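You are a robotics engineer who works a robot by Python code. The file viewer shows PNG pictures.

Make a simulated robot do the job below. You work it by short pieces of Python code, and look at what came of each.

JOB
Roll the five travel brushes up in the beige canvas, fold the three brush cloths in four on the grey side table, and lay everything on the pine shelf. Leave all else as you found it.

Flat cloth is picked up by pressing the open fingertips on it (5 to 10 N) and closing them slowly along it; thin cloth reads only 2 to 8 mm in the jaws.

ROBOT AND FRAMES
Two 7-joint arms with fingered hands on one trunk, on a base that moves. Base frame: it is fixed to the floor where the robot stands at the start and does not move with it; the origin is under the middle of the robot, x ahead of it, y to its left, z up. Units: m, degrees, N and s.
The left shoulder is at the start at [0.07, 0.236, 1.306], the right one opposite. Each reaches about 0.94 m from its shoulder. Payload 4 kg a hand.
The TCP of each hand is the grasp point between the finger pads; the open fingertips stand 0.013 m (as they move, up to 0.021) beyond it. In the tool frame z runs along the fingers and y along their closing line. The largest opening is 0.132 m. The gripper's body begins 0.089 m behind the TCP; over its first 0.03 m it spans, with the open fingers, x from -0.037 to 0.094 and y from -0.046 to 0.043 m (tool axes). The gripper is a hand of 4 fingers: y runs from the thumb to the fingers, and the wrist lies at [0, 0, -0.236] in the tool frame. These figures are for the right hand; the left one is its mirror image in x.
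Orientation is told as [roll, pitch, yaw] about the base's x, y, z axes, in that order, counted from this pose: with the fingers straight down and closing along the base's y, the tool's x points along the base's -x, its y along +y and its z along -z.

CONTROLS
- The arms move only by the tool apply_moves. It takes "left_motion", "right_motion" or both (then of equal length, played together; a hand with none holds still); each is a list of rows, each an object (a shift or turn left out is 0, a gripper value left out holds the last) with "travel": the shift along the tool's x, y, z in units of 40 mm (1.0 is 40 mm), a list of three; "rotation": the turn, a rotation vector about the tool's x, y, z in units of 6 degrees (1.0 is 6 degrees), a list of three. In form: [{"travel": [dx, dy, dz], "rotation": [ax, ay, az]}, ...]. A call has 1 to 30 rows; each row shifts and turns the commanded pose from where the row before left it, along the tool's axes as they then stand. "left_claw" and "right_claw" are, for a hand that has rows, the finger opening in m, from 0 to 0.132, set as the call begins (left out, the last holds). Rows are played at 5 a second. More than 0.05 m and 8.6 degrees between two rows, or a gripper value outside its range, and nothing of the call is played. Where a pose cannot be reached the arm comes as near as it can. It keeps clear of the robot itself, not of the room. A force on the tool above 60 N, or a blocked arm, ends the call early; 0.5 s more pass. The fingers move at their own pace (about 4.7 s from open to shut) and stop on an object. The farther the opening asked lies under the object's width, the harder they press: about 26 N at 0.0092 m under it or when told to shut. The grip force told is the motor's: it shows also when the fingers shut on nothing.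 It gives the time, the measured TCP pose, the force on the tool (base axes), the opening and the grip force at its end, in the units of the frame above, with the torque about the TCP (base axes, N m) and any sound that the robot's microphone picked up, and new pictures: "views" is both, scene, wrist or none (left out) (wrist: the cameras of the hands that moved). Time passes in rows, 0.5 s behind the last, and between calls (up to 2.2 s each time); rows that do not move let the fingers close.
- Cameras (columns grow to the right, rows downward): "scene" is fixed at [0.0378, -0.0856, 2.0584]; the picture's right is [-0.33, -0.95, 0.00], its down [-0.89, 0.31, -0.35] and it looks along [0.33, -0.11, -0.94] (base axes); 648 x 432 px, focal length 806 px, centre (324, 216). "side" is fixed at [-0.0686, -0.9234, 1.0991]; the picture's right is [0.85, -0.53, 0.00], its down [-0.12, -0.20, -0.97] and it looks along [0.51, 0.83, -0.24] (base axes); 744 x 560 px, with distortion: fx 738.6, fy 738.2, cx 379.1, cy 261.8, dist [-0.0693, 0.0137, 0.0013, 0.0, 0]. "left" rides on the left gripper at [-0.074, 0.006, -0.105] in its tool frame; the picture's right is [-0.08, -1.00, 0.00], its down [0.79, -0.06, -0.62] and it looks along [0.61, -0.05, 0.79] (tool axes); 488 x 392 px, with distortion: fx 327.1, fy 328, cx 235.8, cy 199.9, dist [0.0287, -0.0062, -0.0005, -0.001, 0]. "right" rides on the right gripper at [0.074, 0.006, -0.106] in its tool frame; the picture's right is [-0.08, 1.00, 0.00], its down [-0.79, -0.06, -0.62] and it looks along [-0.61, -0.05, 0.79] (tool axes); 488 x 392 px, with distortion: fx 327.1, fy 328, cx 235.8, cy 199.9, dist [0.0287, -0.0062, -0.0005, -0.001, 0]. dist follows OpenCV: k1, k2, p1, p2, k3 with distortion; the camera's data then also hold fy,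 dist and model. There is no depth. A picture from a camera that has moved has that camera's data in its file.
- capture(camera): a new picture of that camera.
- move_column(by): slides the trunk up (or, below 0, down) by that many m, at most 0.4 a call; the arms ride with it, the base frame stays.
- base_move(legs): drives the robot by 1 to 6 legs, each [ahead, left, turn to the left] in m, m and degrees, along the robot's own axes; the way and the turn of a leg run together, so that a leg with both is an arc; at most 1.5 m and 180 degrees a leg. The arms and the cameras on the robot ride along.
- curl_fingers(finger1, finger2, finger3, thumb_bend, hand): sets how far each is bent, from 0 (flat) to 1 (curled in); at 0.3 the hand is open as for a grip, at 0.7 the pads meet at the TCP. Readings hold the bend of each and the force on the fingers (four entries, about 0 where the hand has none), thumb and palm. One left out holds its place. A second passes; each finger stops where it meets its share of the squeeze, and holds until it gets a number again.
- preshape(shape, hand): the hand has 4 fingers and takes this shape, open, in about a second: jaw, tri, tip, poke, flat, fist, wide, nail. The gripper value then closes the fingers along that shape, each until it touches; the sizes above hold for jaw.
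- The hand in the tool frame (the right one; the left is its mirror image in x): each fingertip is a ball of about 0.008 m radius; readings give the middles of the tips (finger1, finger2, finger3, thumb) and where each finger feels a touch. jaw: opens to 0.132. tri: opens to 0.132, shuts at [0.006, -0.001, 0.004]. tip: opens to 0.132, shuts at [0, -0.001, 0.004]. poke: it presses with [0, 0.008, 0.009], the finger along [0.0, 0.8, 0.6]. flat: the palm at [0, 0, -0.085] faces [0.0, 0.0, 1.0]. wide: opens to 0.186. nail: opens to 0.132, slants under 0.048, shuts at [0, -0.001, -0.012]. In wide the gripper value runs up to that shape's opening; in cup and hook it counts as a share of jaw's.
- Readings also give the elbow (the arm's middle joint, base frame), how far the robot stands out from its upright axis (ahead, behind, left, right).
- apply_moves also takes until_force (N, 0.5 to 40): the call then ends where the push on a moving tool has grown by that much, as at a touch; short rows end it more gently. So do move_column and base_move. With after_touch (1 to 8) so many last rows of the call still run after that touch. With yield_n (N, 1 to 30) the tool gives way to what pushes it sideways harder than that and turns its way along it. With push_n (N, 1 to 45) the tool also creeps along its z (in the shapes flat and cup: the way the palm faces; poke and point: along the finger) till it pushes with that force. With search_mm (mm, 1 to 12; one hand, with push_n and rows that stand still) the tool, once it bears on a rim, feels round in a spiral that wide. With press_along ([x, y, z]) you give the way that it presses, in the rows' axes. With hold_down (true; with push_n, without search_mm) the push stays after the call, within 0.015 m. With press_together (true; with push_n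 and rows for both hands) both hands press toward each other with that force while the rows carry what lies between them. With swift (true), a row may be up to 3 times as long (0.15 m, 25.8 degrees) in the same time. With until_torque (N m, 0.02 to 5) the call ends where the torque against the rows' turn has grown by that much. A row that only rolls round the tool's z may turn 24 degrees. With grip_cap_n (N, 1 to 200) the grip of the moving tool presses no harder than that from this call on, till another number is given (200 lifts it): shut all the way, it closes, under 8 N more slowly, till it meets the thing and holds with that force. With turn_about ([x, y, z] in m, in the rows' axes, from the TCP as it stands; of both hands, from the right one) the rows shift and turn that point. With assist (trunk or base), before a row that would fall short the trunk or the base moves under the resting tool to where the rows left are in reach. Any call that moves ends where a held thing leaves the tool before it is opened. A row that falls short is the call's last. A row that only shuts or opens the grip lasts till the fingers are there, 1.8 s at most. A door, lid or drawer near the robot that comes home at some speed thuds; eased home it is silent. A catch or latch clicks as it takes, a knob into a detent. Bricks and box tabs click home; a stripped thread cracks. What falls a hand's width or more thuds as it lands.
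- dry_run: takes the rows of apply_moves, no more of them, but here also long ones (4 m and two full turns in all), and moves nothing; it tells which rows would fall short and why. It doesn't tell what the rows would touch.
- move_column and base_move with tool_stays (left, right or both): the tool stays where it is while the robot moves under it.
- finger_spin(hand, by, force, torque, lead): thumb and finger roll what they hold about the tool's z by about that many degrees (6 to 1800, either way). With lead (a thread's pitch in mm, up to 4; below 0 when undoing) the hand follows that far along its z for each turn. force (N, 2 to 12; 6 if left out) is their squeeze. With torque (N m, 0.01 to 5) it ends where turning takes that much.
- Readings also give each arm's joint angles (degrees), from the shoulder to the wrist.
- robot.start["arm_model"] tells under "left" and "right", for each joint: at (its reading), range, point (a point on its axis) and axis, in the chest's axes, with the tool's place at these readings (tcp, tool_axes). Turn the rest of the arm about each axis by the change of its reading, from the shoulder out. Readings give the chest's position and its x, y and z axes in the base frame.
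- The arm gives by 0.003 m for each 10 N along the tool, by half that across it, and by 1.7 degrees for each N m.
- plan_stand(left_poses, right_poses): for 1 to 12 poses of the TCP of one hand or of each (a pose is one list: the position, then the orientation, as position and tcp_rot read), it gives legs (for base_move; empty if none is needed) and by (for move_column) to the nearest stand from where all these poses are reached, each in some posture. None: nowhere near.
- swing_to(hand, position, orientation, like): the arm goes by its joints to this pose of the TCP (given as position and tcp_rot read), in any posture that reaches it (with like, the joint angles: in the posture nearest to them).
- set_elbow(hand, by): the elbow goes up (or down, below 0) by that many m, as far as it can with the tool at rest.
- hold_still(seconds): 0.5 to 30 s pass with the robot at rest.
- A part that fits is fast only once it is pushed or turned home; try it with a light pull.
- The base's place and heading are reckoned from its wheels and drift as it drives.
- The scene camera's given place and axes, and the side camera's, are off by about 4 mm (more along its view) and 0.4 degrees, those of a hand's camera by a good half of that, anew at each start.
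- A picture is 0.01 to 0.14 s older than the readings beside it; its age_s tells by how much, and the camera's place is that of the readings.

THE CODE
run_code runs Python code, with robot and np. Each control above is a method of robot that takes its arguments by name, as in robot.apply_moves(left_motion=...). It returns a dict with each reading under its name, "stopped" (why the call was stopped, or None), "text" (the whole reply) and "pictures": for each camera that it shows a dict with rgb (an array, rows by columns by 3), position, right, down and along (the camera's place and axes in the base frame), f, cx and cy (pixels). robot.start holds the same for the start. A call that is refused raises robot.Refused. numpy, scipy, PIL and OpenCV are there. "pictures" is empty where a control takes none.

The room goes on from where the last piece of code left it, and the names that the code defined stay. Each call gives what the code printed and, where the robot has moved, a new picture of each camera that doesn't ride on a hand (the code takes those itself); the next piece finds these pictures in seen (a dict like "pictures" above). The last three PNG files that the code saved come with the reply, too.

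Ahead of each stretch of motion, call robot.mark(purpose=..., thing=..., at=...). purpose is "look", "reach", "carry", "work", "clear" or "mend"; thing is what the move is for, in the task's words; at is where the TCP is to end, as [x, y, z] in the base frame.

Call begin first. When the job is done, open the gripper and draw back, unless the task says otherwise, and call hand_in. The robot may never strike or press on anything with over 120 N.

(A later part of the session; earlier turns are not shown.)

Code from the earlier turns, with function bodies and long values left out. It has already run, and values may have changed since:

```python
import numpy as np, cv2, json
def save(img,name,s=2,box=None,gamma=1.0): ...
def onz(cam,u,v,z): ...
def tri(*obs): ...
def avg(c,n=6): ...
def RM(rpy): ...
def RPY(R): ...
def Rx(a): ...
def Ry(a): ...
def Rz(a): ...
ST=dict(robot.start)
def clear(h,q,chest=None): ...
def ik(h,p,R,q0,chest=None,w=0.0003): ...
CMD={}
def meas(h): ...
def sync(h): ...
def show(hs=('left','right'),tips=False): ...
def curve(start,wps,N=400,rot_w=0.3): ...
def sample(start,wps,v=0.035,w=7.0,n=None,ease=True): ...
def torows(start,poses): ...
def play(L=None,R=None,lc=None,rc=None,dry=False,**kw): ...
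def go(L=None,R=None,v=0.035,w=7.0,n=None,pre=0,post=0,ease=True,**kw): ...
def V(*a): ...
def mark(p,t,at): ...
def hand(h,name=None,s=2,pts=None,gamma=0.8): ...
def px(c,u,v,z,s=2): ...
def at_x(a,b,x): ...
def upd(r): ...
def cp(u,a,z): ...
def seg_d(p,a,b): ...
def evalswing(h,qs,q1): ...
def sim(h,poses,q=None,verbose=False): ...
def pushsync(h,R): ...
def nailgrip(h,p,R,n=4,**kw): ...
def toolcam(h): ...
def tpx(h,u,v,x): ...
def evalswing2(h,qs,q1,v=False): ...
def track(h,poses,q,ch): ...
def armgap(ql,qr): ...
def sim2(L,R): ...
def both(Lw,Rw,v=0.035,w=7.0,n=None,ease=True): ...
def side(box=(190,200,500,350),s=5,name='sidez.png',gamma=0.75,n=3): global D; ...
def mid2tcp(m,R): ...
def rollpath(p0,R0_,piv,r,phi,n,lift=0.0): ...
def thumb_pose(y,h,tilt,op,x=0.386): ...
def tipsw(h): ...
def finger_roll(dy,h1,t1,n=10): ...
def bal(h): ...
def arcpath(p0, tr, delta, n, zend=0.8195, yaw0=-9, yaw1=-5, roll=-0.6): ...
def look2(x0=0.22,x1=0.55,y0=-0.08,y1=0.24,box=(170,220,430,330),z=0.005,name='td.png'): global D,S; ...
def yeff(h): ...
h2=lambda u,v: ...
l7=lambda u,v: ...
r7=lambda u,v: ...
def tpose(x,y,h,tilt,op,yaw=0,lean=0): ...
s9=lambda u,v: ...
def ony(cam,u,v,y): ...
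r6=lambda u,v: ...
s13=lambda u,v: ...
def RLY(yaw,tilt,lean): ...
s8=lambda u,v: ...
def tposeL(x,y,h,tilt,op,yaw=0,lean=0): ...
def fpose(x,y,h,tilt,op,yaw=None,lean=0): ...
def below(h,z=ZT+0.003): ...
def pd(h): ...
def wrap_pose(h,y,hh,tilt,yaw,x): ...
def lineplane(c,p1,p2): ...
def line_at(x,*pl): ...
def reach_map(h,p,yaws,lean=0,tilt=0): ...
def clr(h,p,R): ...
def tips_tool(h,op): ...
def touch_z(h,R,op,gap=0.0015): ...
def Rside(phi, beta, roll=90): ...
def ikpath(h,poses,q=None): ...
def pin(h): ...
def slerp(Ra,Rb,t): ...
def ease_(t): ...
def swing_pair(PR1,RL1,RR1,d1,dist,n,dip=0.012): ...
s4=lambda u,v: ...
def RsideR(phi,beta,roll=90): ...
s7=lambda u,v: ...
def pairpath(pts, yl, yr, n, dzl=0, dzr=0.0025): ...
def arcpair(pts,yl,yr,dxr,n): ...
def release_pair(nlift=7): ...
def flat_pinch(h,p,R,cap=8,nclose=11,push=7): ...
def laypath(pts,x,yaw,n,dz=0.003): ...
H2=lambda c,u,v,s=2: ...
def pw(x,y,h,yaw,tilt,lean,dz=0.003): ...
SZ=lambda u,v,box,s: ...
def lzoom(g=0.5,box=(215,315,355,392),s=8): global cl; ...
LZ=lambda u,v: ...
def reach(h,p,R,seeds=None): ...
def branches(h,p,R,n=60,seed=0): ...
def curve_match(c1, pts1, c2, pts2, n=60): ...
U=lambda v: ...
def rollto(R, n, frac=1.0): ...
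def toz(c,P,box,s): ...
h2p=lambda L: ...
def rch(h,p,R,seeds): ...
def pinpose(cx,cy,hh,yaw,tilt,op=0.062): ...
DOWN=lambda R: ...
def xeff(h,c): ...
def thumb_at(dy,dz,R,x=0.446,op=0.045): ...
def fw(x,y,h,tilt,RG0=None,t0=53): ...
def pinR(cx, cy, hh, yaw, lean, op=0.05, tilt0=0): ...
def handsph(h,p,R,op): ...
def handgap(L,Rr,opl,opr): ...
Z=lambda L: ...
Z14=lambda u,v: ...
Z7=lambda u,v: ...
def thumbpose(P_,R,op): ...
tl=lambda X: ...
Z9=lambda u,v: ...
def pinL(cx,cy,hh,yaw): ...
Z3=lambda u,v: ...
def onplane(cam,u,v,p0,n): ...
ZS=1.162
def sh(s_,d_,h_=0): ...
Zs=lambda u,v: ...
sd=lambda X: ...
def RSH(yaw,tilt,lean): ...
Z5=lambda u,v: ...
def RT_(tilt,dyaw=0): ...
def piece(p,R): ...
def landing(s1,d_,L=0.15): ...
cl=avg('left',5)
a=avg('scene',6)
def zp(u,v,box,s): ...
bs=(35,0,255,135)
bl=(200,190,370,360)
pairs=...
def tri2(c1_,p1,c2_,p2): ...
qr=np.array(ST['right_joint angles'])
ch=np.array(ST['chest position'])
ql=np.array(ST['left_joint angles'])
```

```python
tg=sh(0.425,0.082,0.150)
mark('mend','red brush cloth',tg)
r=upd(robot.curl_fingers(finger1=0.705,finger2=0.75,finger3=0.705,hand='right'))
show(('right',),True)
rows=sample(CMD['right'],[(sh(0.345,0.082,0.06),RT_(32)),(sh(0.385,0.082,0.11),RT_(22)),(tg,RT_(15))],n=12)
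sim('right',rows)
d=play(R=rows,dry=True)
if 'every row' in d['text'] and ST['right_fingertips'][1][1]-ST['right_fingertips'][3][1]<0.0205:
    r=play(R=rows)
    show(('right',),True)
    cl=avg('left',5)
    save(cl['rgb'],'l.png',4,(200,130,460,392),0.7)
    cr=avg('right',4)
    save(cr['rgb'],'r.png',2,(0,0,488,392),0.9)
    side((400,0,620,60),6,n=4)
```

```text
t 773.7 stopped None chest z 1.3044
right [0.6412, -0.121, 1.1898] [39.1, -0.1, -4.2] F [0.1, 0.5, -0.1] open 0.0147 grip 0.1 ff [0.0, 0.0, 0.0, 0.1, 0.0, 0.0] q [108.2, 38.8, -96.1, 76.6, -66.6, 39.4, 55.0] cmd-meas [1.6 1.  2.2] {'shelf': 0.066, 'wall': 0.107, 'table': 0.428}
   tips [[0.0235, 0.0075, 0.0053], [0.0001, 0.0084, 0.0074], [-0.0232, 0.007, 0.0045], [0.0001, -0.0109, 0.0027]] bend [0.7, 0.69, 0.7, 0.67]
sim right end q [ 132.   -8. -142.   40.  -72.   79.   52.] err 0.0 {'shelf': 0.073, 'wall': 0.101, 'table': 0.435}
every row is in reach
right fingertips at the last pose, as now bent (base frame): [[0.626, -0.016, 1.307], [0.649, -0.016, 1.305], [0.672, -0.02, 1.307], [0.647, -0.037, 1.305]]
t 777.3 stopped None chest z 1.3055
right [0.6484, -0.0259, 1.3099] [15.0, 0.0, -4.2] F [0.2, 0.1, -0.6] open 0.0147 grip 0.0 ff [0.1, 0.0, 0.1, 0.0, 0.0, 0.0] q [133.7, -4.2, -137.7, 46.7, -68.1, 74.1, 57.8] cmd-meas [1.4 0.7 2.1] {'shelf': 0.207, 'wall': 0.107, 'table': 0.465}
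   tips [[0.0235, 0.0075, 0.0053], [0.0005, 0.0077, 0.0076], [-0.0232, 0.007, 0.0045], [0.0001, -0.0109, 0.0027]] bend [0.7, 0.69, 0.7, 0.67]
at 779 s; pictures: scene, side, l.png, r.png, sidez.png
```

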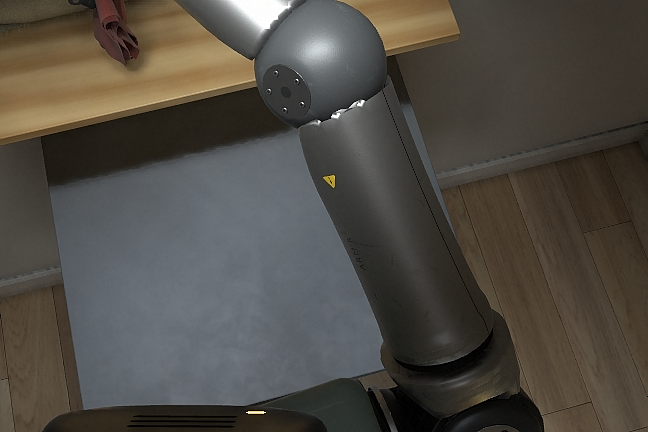

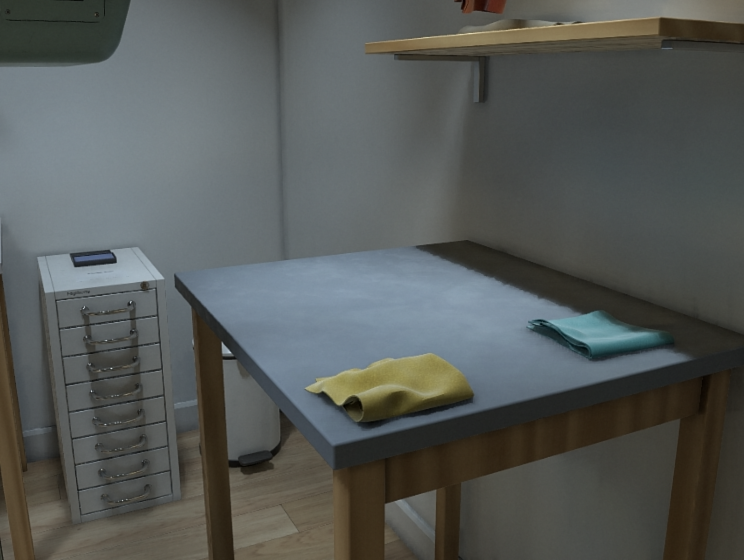

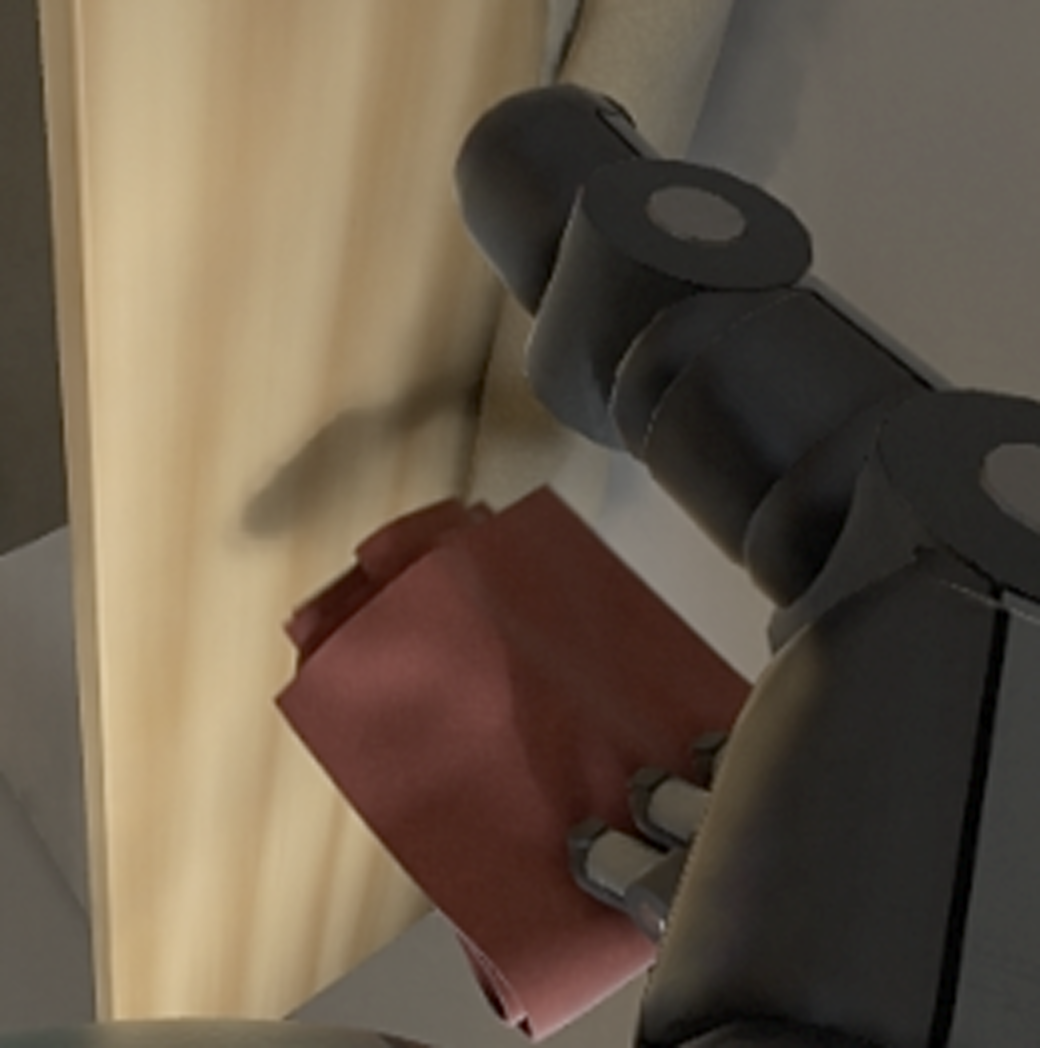

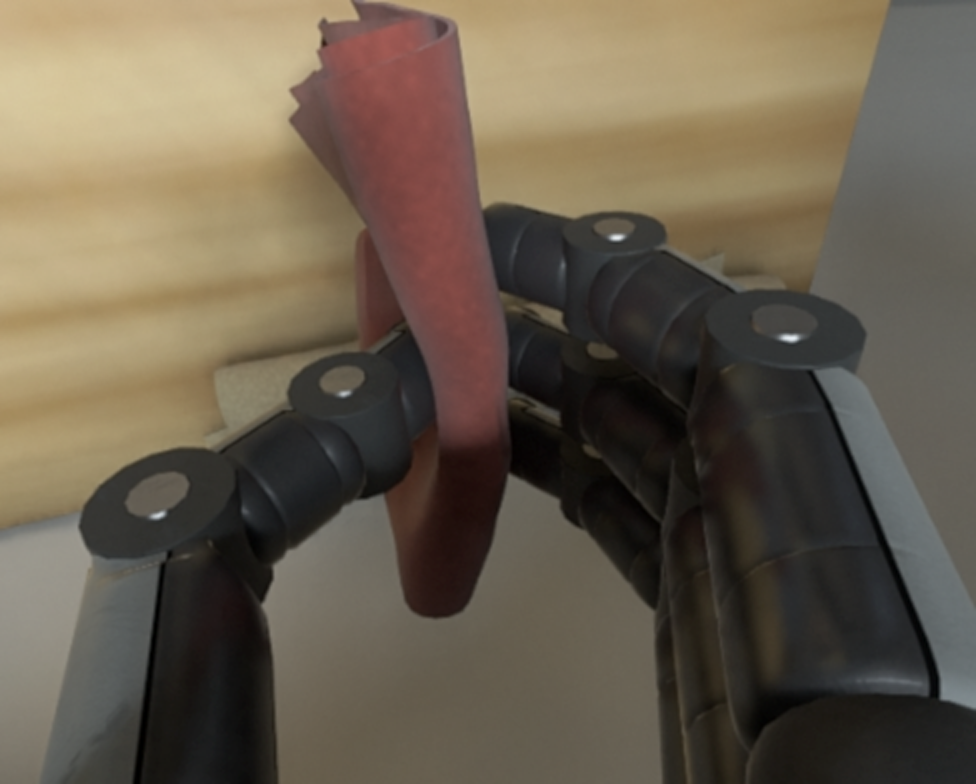

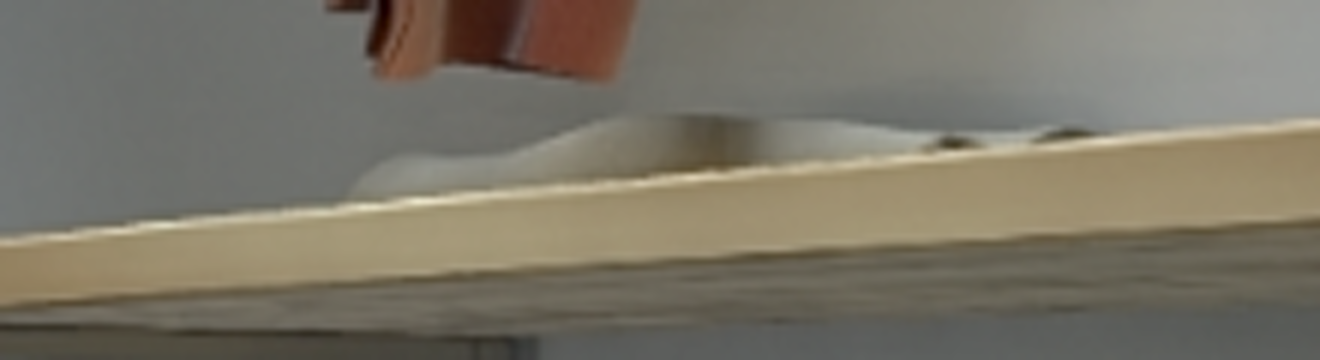

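```python
a=avg('scene',10)
save(a['rgb'],'s.png',12,(75,0,165,80),0.6)
side((440,0,520,25),14,n=10,gamma=0.6)
save(cl['rgb'],'l.png',8,(255,240,400,392),0.5)
```

```text
at 779 s; pictures: s.png, sidez.png, l.png
```

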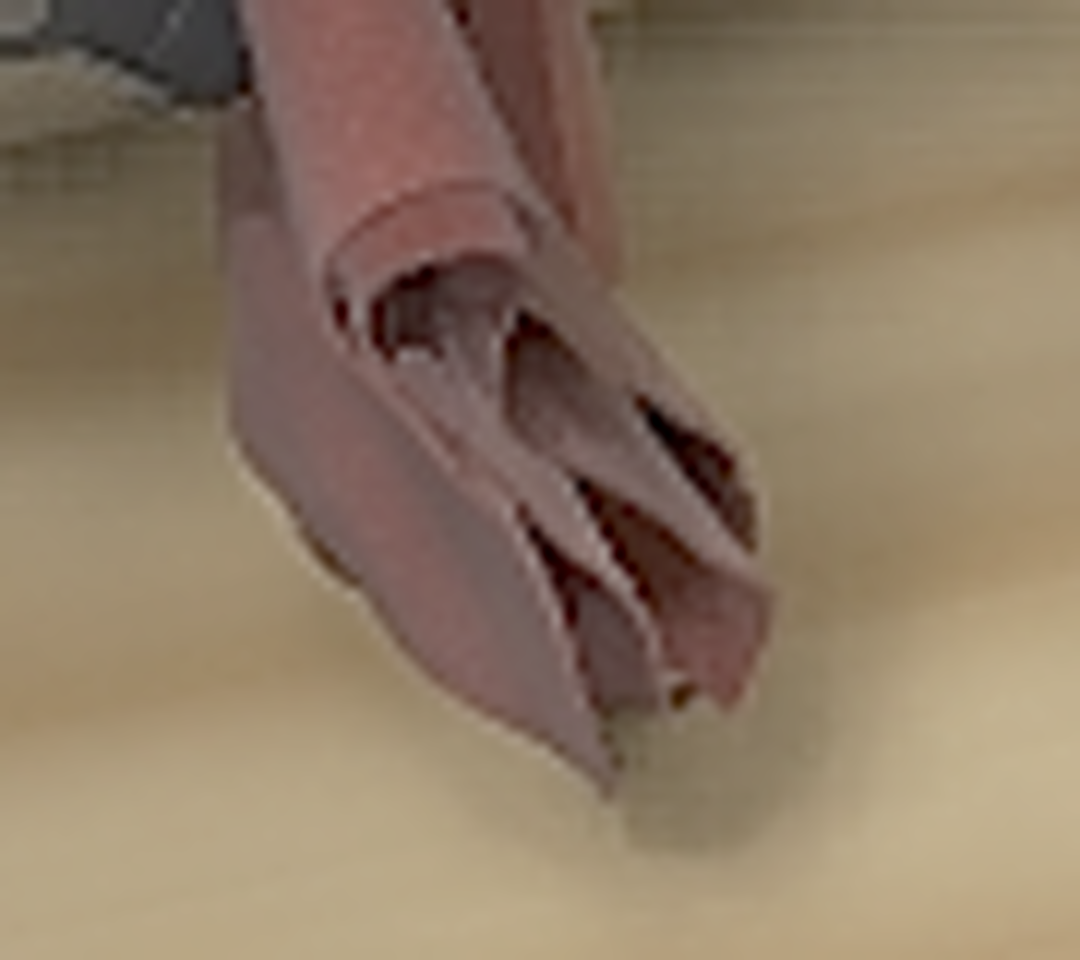

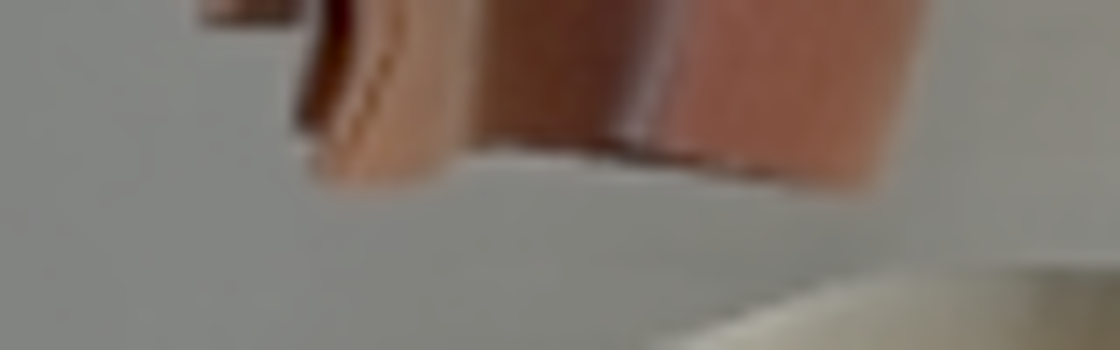

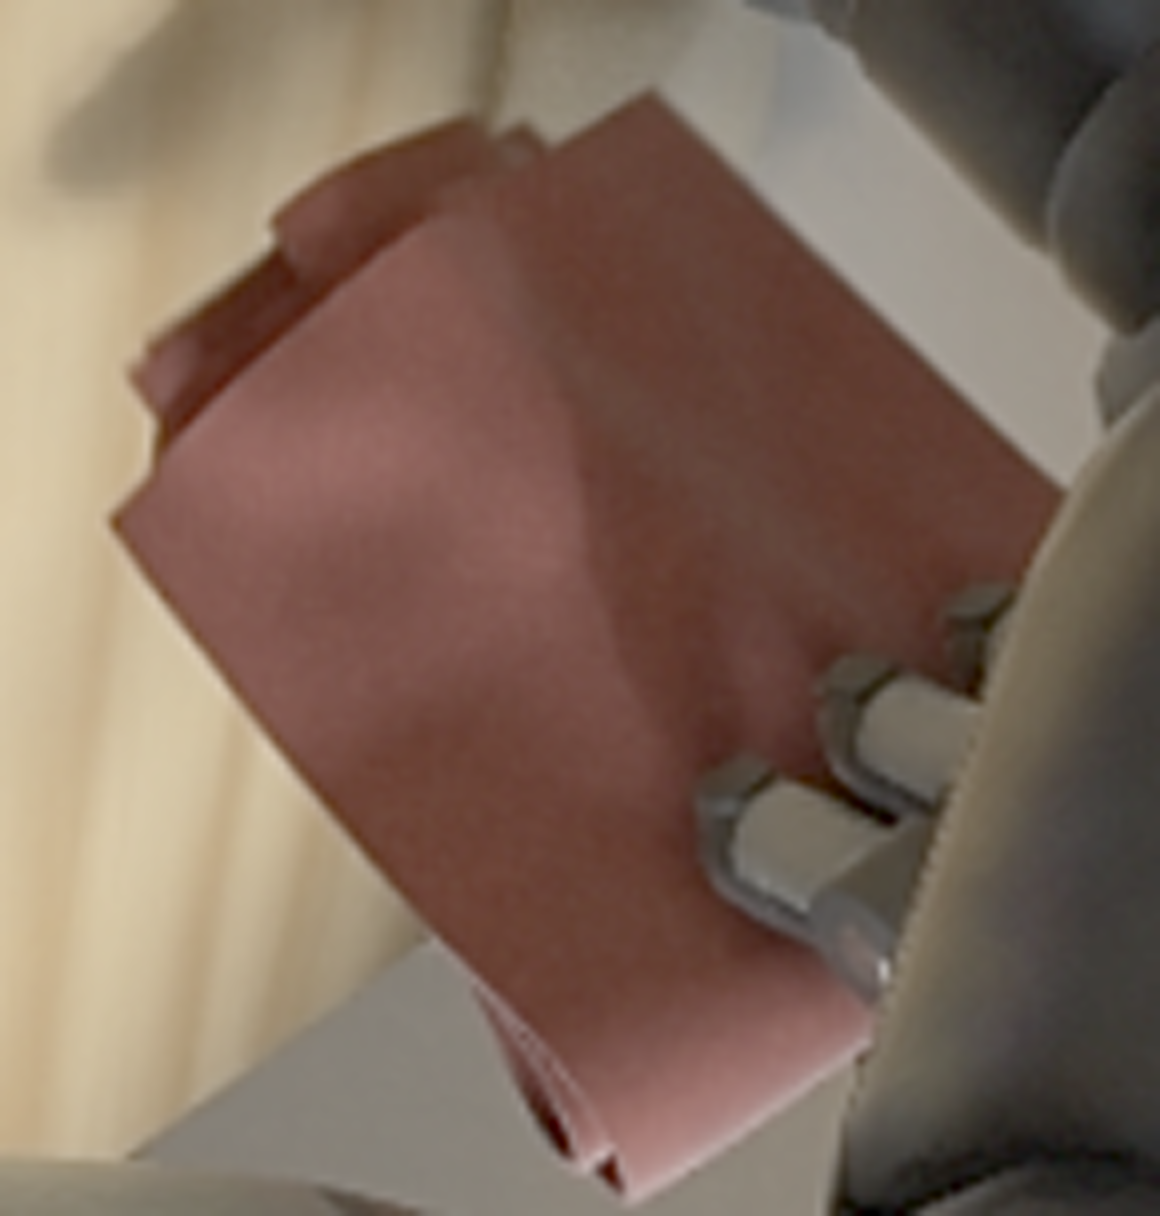

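```python
def RF(t,roll=-180,dyaw=0): return RT_(t,dyaw)@Rz(roll)
def flip_rows(s_end,t_end,n=24):
    p0,_=CMD['right'];out=[]
    u=np.linspace(0,1,n+1)[1:];w=np.ones(n);w[[0,-1]]=0.5;w[[1,-2]]=0.85;u=np.cumsum(w)/w.sum()
    for k in u:
        out.append((sh(0.425+(s_end-0.425)*k,0.082-0.004*k,0.150+0.010*np.sin(np.pi*k)-0.005*k),RF(15+(t_end-15)*k,-180*k)))
    return out
for se,te in ((0.545,20),(0.545,25),(0.545,30),(0.50,20)):
    rows=flip_rows(se,te);print(se,te);sim('right',rows);print(min(handgap(CMD['left'],x,0.06,0.004)[0] for x in rows))
rows=flip_rows(0.545,26);d=play(R=rows,dry=True)
```

```text
0.545 20
sim right end q [ 134.   -9. -145.   50.   -9.   75.  -65.] err 0.0 {'shelf': 0.198, 'wall': 0.055, 'table': 0.465}
0.107
0.545 25
sim right end q [ 134.   -5. -145.   55.    1.   70.  -58.] err 0.0 {'shelf': 0.195, 'wall': 0.055, 'table': 0.465}
0.111
0.545 30
sim right end q [ 135.   -2. -145.   59.    8.   66.  -54.] err 0.0 {'shelf': 0.19, 'wall': 0.055, 'table': 0.465}
0.115
0.5 20
sim right end q [ 137.   -3. -145.   57.  -12.   73.  -71.] err 0.0 {'shelf': 0.198, 'wall': 0.055, 'table': 0.465}
0.139
every row is in reach
right fingertips at the last pose, as now bent (base frame): [[0.676, 0.087, 1.297], [0.653, 0.09, 1.295], [0.63, 0.091, 1.297], [0.654, 0.104, 1.308]]
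at 779 s; pictures: scene, side
```

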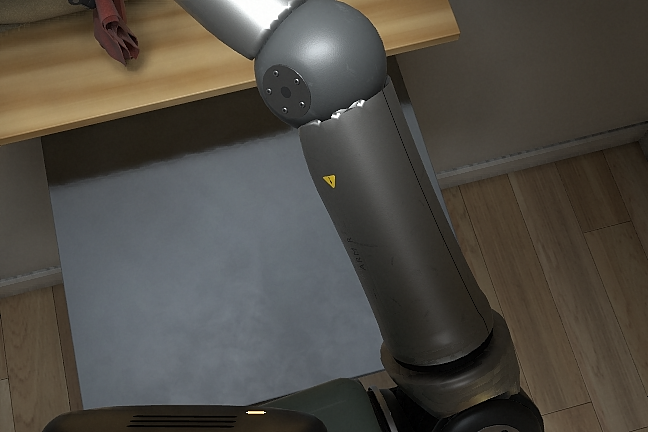

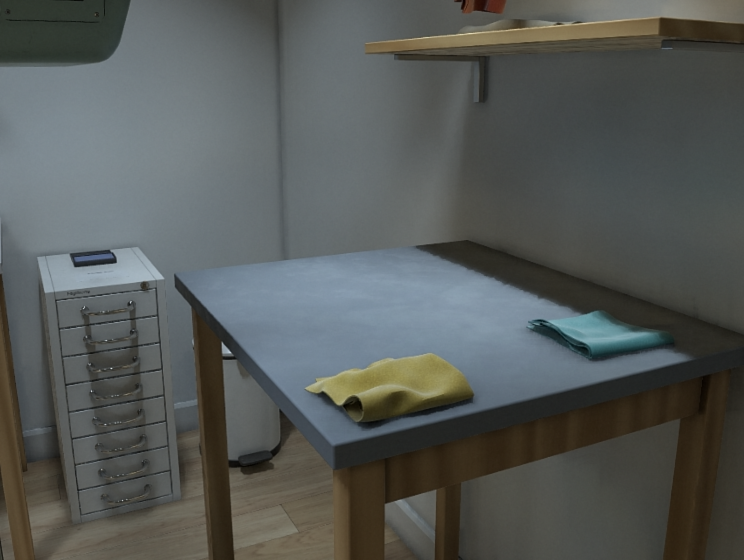

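```python
def flip_rows(s_end,t_end,n=24):
    out=[];w=np.ones(n);w[[0,-1]]=0.5;w[[1,-2]]=0.85;u=np.cumsum(w)/w.sum()
    for k in u:
        out.append((sh(0.425+(s_end-0.425)*k,0.082-0.016*min(1,2*k),0.150+0.010*np.sin(np.pi*k)-0.010*k),RF(15+(t_end-15)*k,-180*k)))
    return out
rows=flip_rows(0.548,22)
mark('mend','red brush cloth',rows[-1][0])
d=play(R=rows,dry=True)
if 'every row' in d['text']:
    r=play(R=rows)
    show(('right',),True)
    cl=avg('left',5)
    save(cl['rgb'],'l.png',2,(0,0,488,392),0.7)
    cr=avg('right',4)
    save(cr['rgb'],'r.png',2,(0,0,488,392),0.9)
    a=avg('scene',6)
    save(a['rgb'],'s.png',8,(0,0,120,110),0.6)
```

```text
every row is in reach
right fingertips at the last pose, as now bent (base frame): [[0.664, 0.09, 1.293], [0.641, 0.093, 1.291], [0.618, 0.095, 1.293], [0.642, 0.108, 1.302]]
t 784.2 stopped None chest z 1.3053
right [0.6414, 0.0979, 1.2995] [-22.3, -0.1, 175.7] F [0.0, -0.1, -0.6] open 0.0147 grip 0.2 ff [0.1, 0.0, 0.1, 0.0, 0.0, 0.1] q [136.5, -5.7, -141.7, 58.1, -9.9, 69.2, -65.1] cmd-meas [1.5 0.7 2.5] {'shelf': 0.192, 'wall': 0.072, 'table': 0.465}
   tips [[0.0235, 0.0075, 0.0053], [0.0005, 0.0077, 0.0076], [-0.0228, 0.0081, 0.005], [0.0001, -0.0109, 0.0027]] bend [0.7, 0.69, 0.7, 0.67]
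at 788 s; pictures: scene, side, l.png, r.png, s.png
```

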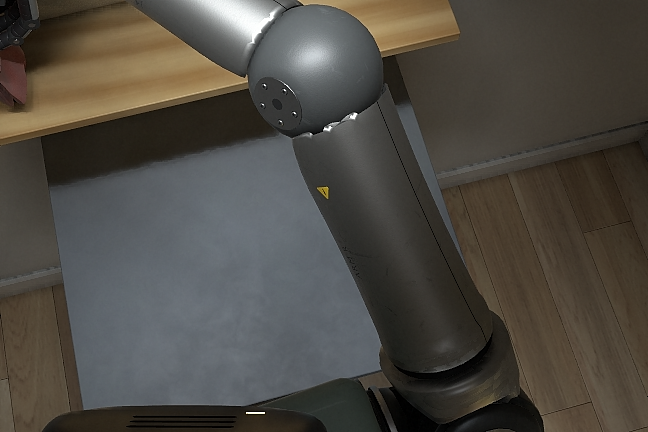

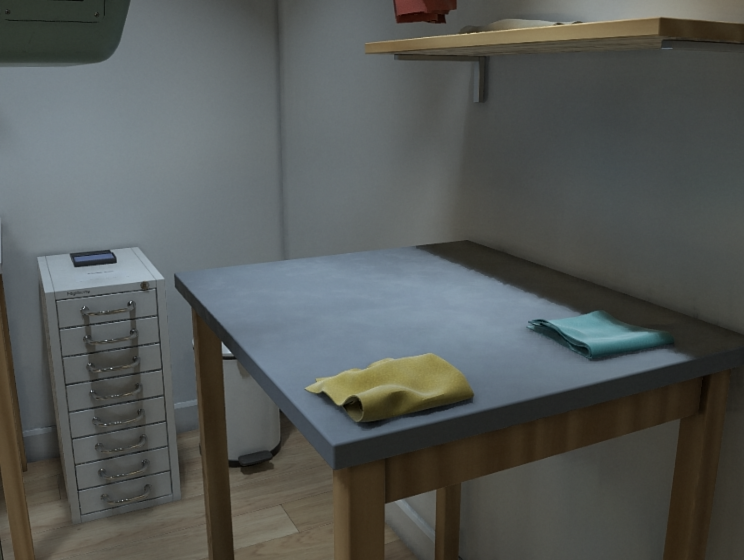

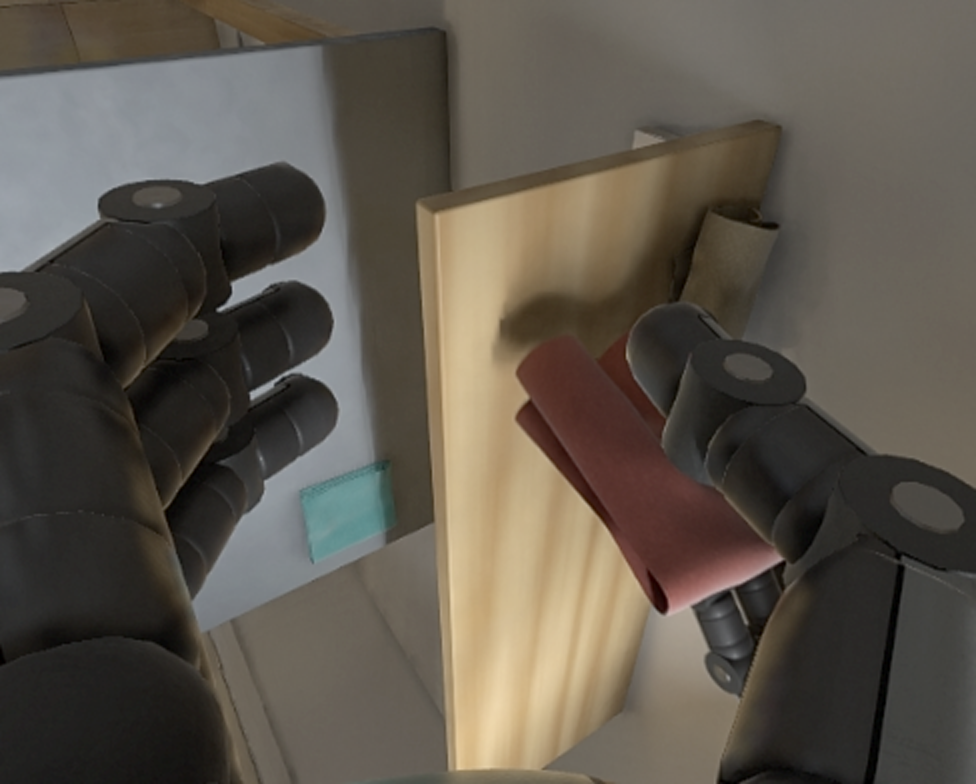

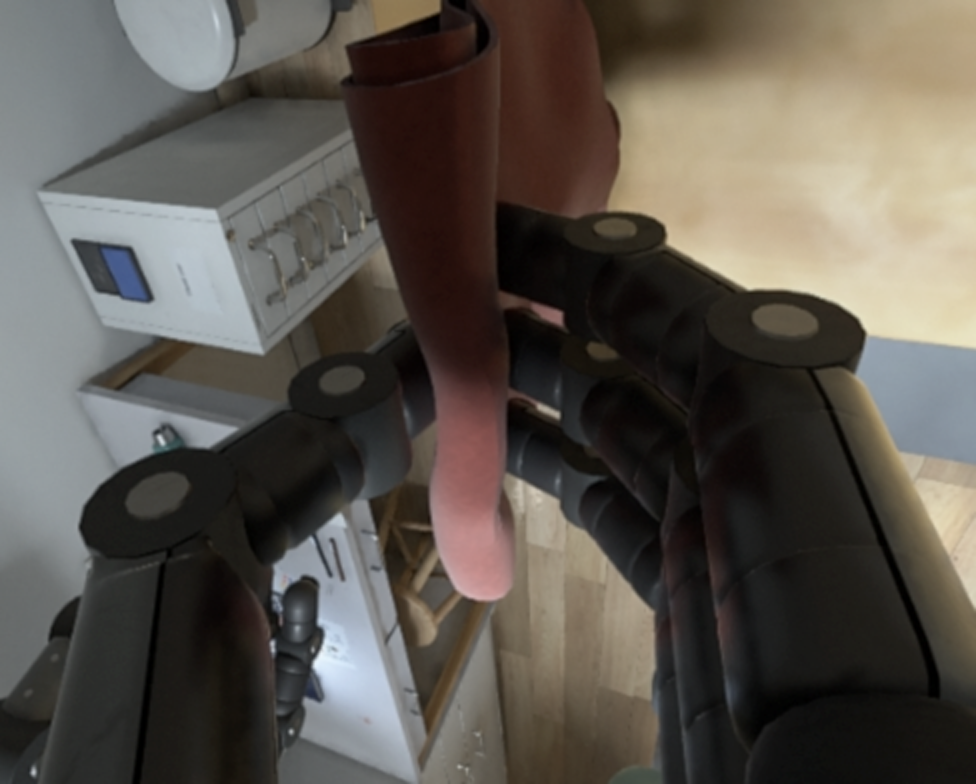

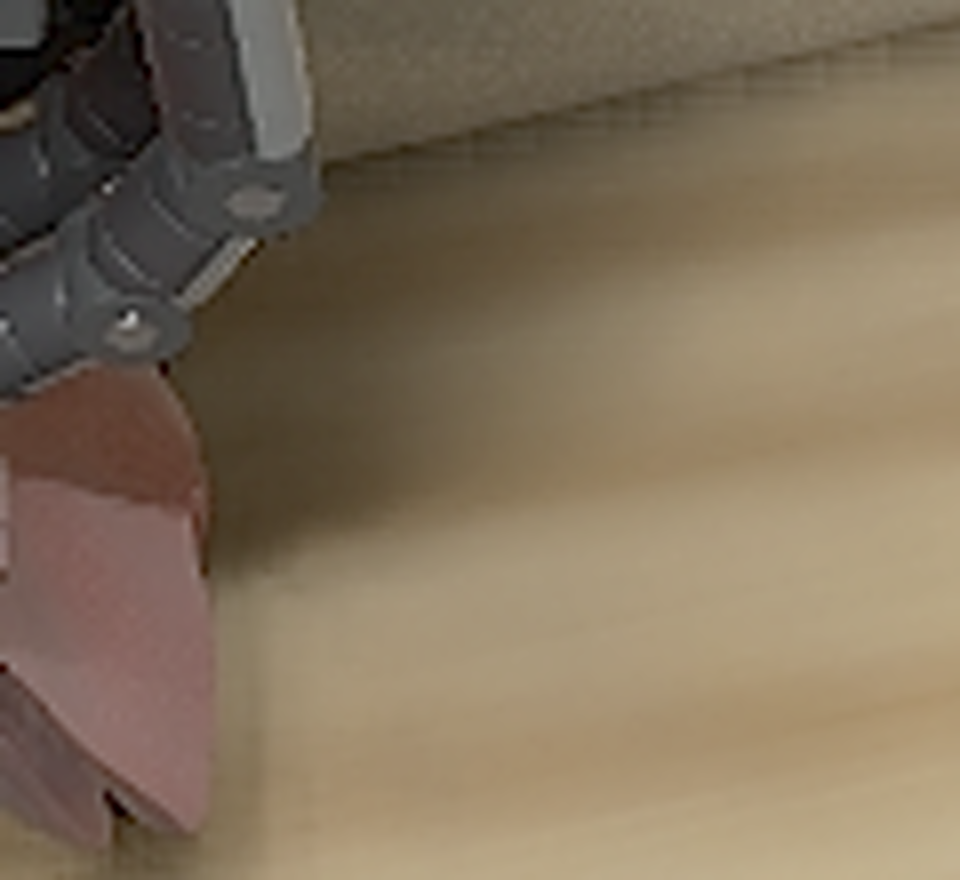

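```python
d_=0.066
wps=[(sh(0.535,d_,0.113),RF(23)),(sh(0.508,d_,0.094),RF(25)),(sh(0.474,d_,0.071),RF(28)),(sh(0.445,d_,0.046),RF(32)),(sh(0.420,d_,0.027),RF(35))]
rows=sample(CMD['right'],wps,n=16)
mark('carry','red brush cloth',rows[-1][0])
d=play(R=rows,dry=True)
if 'every row' in d['text']:
    r=play(R=rows)
    show(('right',),True)
    cl=avg('left',6)
    save(cl['rgb'],'l.png',8,(205,160,345,310),0.7)
    cr=avg('right',4)
    save(cr['rgb'],'r.png',2,(0,0,488,392),0.9)
    a=avg('scene',6)
    save(a['rgb'],'s.png',8,(25,5,165,125),0.7)
```

```text
every row is in reach
right fingertips at the last pose, as now bent (base frame): [[0.655, -0.035, 1.178], [0.632, -0.033, 1.177], [0.609, -0.032, 1.178], [0.633, -0.02, 1.192]]
t 791.3 stopped None chest z 1.3056
right [0.6324, -0.0312, 1.187] [-34.8, 0.0, 175.5] F [0.0, 0.5, -0.5] open 0.0147 grip 0.0 ff [0.0, 0.1, 0.0, 0.0, 0.0, 0.0] q [126.6, 25.5, -128.4, 85.1, -28.7, 45.0, -93.1] cmd-meas [1.1 2.1 2. ] {'shelf': 0.068, 'wall': 0.072, 'table': 0.43}
   tips [[0.0235, 0.0075, 0.0053], [0.0005, 0.0077, 0.0076], [-0.0228, 0.0081, 0.005], [0.0001, -0.0109, 0.0027]] bend [0.7, 0.69, 0.7, 0.67]
at 791 s; pictures: scene, side, l.png, r.png, s.png
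```

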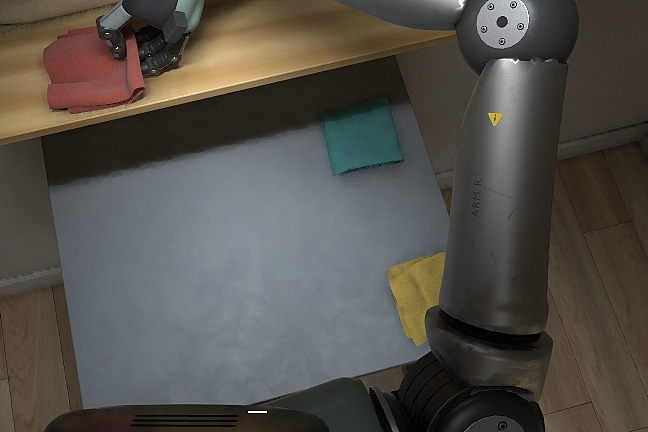

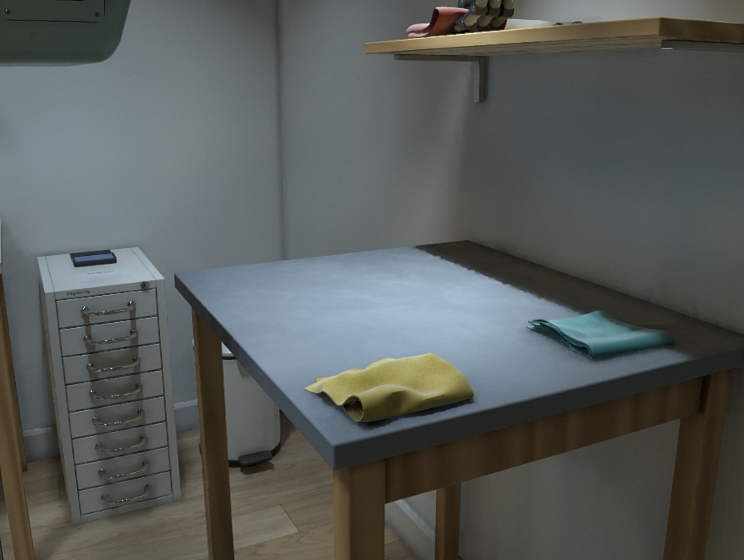

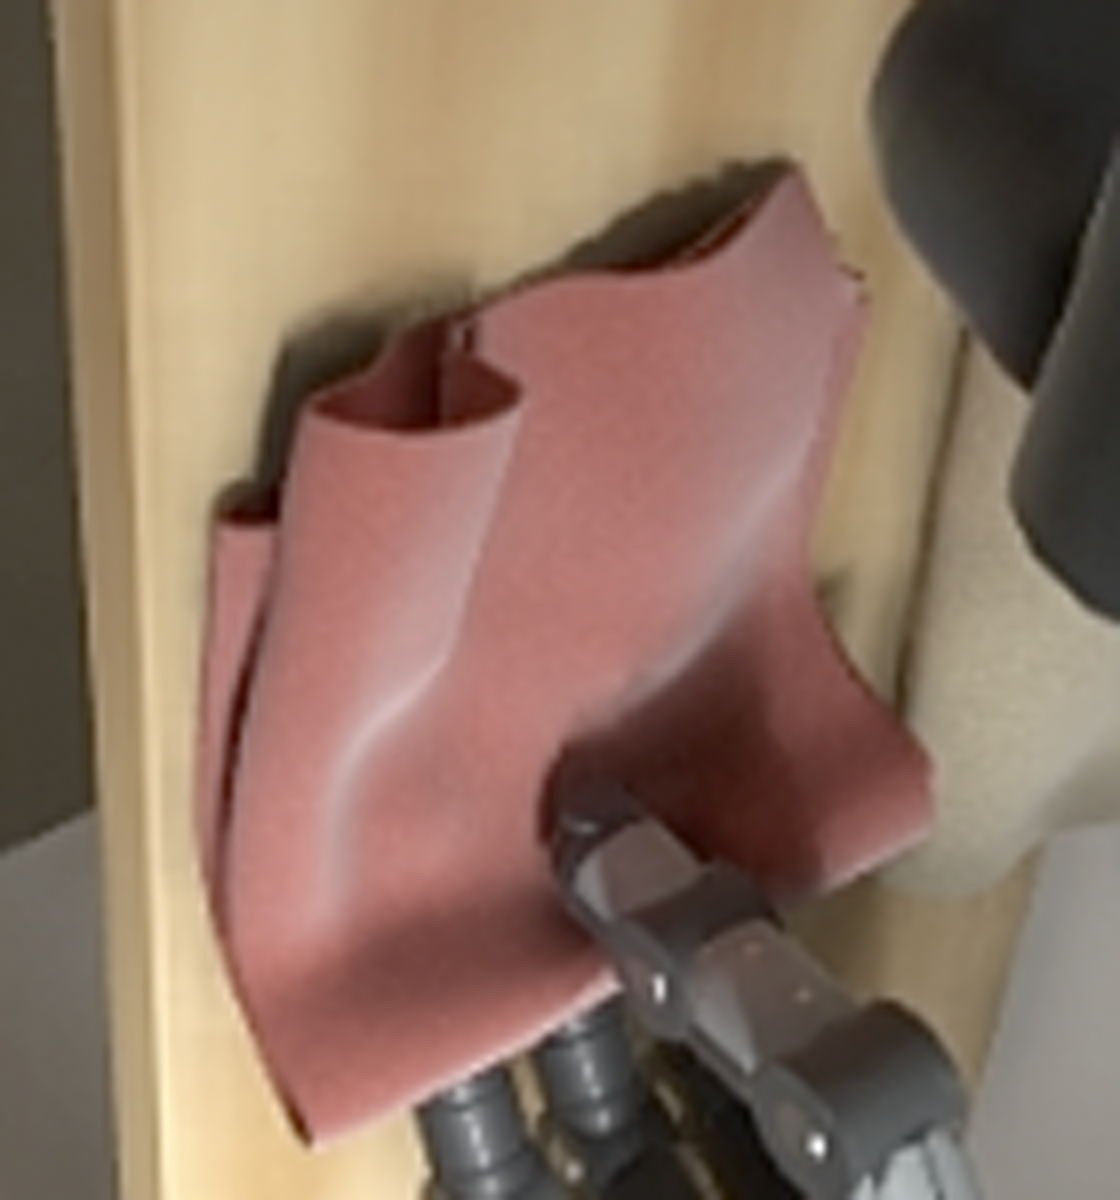

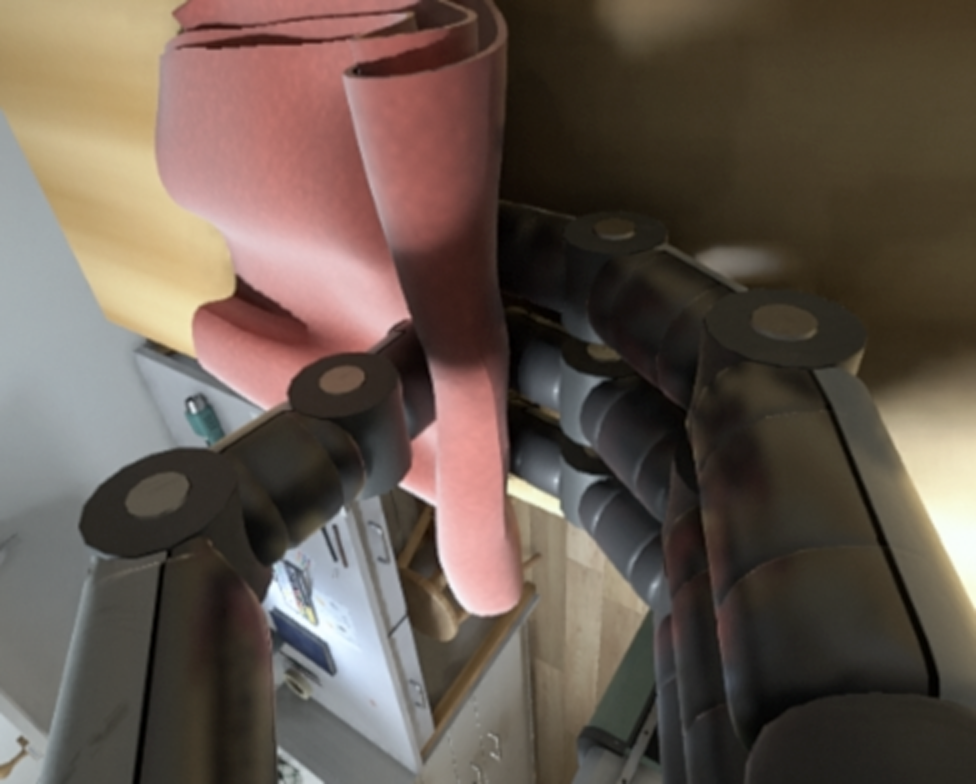

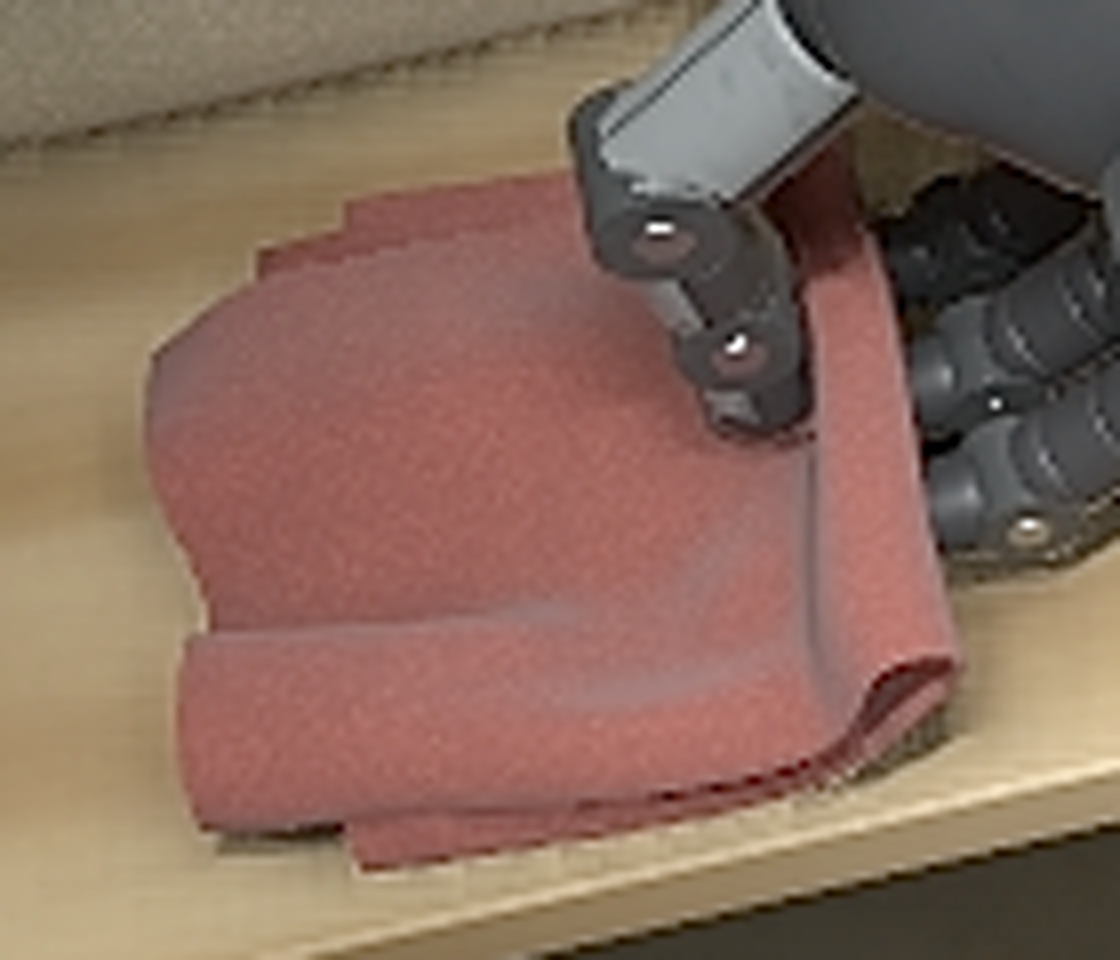

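```python
bs=(25,5,165,125);bl=(205,160,345,310)
pairs={'low front':((362,868),(218,520)),'top back':((152,355),(792,170)),'loop back':((188,640),(522,395)),'loop front':((200,825),(312,408)),'ply3 back':((260,252),(862,275)),'tube front':((950,665),(312,1143))}
for k,(p1,p2) in pairs.items():
    X,e=tri((a,*SZ(*p1,bs,8)),(cl,*SZ(*p2,bl,8)))
    print(k,np.round(sd(X),4),e,' left h=.005:',np.round(sd(onz(cl,*SZ(*p2,bl,8),ZS+0.005)),4),' scene h=.005',np.round(sd(onz(a,*SZ(*p1,bs,8),ZS+0.005)),4))
for k,p in dict(neck=(440,325),trough=(570,280),arch=(690,262)).items():
    print(k,[np.round(sd(onz(cl,*SZ(*p,bl,8),ZS+h_)),4) for h_ in (0.002,0.01)])
for p in [(135,400),(160,1100)]: print('edge',np.round(sd(onz(cl,*SZ(*p,bl,8),ZS)),4))
print('thumb R',np.round(sd(tipsw('right')[3]),4),'seen in left at',toz(cl,tipsw('right')[3:4],bl,8),' scene',toz(a,tipsw('right')[3:4],bs,8))
```

```text
low front [ 5.058e-01  1.180e-02 -1.000e-04] [0.0006, 0.0006]  left h=.005: [0.5115 0.0081 0.005 ]  scene h=.005 [0.5049 0.0094 0.005 ]
top back [ 0.5244  0.1117 -0.0008] [0.0015, 0.0015]  left h=.005: [0.5306 0.1036 0.005 ]  scene h=.005 [0.5236 0.1095 0.005 ]
loop back [0.5226 0.0485 0.0166] [0.0003, 0.0003]  left h=.005: [0.5103 0.0576 0.005 ]  scene h=.005 [0.5253 0.0563 0.005 ]
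loop front [0.5272 0.0208 0.0085] [0.0003, 0.0003]  left h=.005: [0.5239 0.0228 0.005 ]  scene h=.005 [0.5281 0.0233 0.005 ]
ply3 back [0.5039 0.1232 0.0045] [0.001, 0.001]  left h=.005: [0.5049 0.1213 0.005 ]  scene h=.005 [0.5042 0.1241 0.005 ]
tube front [0.4079 0.0062 0.0303] [0.0003, 0.0003]  left h=.005: [0.3638 0.0231 0.005 ]  scene h=.005 [0.4104 0.0214 0.005 ]
neck [array([0.526 , 0.0452, 0.002 ]), array([0.5338, 0.0392, 0.01  ])]
trough [array([0.5244, 0.0672, 0.002 ]), array([0.5323, 0.0604, 0.01  ])]
arch [array([0.5186, 0.0891, 0.002 ]), array([0.5267, 0.0815, 0.01  ])]
edge [ 5.323e-01 -5.000e-04  0.000e+00]
edge [ 0.3891 -0.0025  0.    ]
Traceback (most recent call last):
  File "code387", line 9, in <module>
    print('thumb R',np.round(sd(tipsw('right')[3]),4),'seen in left at',toz(cl,tipsw('right')[3:4],bl,8),' scene',toz(a,tipsw('right')[3:4],bs,8))
                                                                        ~~~^^^^^^^^^^^^^^^^^^^^^^^^^^^^^
  File "code254", line 3, in toz
    def toz(c,P,box,s): return ((proj(c,P)-np.array(box)+.5)*s-.5).round(0)
                                 ~~~~~~~~~^~~~~~~~~~~~~~
ValueError: operands could not be broadcast together with shapes (1,2) (4,)
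at 791 s; pictures: none, as the robot has not moved
```

```python
def RI(al,th=3): return Rz(-4.2)@Ry(al)@Rx(-th)@RM([0,0,90])   # al>0: wrist toward wall, fingers (front) higher
R_=RI(4);print(R_[:,2],R_[:,1])
pT=sh(0.498,0.082,0.030)
wps=[(sh(0.60,0.01,0.125),Rz(-4.2)@Ry(-18)@Rx(-5)@RM([0,0,88])),(sh(0.52,0.072,0.075),RI(-1)),(pT,RI(4))]
rows=sample(CMD['left'],wps,n=13)
sim('left',rows);print([handgap(x,CMD['right'],0.03,0.003) for x in rows[-4:]])
d=play(L=rows,dry=True)
if 'every row' in d['text'] and handgap(rows[-1],CMD['right'],0.03,0.003)[0]>0.012:
    mark('mend','red brush cloth',pT)
    r=play(L=rows,lc=0.014)
    show(('left',),True)
    print(np.round([sd(x) for x in tipsw('left')],4))
    hand('left','l.png',s=2,gamma=0.7)
    hand('right','r.png',s=2,gamma=0.8)
    a=avg('scene',6)
    save(a['rgb'],'s.png',8,(25,5,165,125),0.7)
```

```text
[-0.07330679 -0.04709357 -0.99619692] [-0.99488507  0.07305979  0.06975647]
sim left end q [ 123.  -11. -145.   43.  -72.   70.  -46.] err 0.042 {'shelf': 0.089, 'wall': 0.093, 'table': 0.451}
[(0.042, 12, 21, 'shelf', 0.056), (0.031, 12, 20, 'shelf', 0.039), (0.025, 12, 19, 'shelf', 0.021), (0.023, 12, 18, 'shelf', 0.011)]
every row is in reach
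left fingertips at the last pose, as now bent (base frame): [[0.616, 0.075, 1.185], [0.614, 0.052, 1.186], [0.613, 0.029, 1.187], [0.691, 0.047, 1.182]]
t 794.5 stopped None chest z 1.3054
left [0.6528, 0.0496, 1.1893] [3.8, 3.2, 86.0] F [-0.3, 0.9, 0.0] open 0.0144 grip 0.2 ff [0.0, 0.0, 0.1, 0.0, 0.1, 0.0] q [125.0, -9.1, -144.5, 48.6, -67.3, 69.1, -40.6] cmd-meas [ 2.4 -2.   2.7] {'shelf': 0.089, 'wall': 0.095, 'table': 0.451}
   tips [[-0.0231, 0.0154, 0.0047], [-0.0005, 0.0155, 0.0051], [0.0224, 0.0147, 0.005], [0.0, -0.0172, 0.0039]] bend [0.66, 0.66, 0.66, 0.65]
[[ 0.5227  0.0638 -0.7797]
 [ 0.5001  0.0637 -0.7788]
 [ 0.4772  0.0646 -0.7775]
 [ 0.4996  0.0964 -0.7797]]
at 794 s; pictures: scene, side, l.png, r.png, s.png
```

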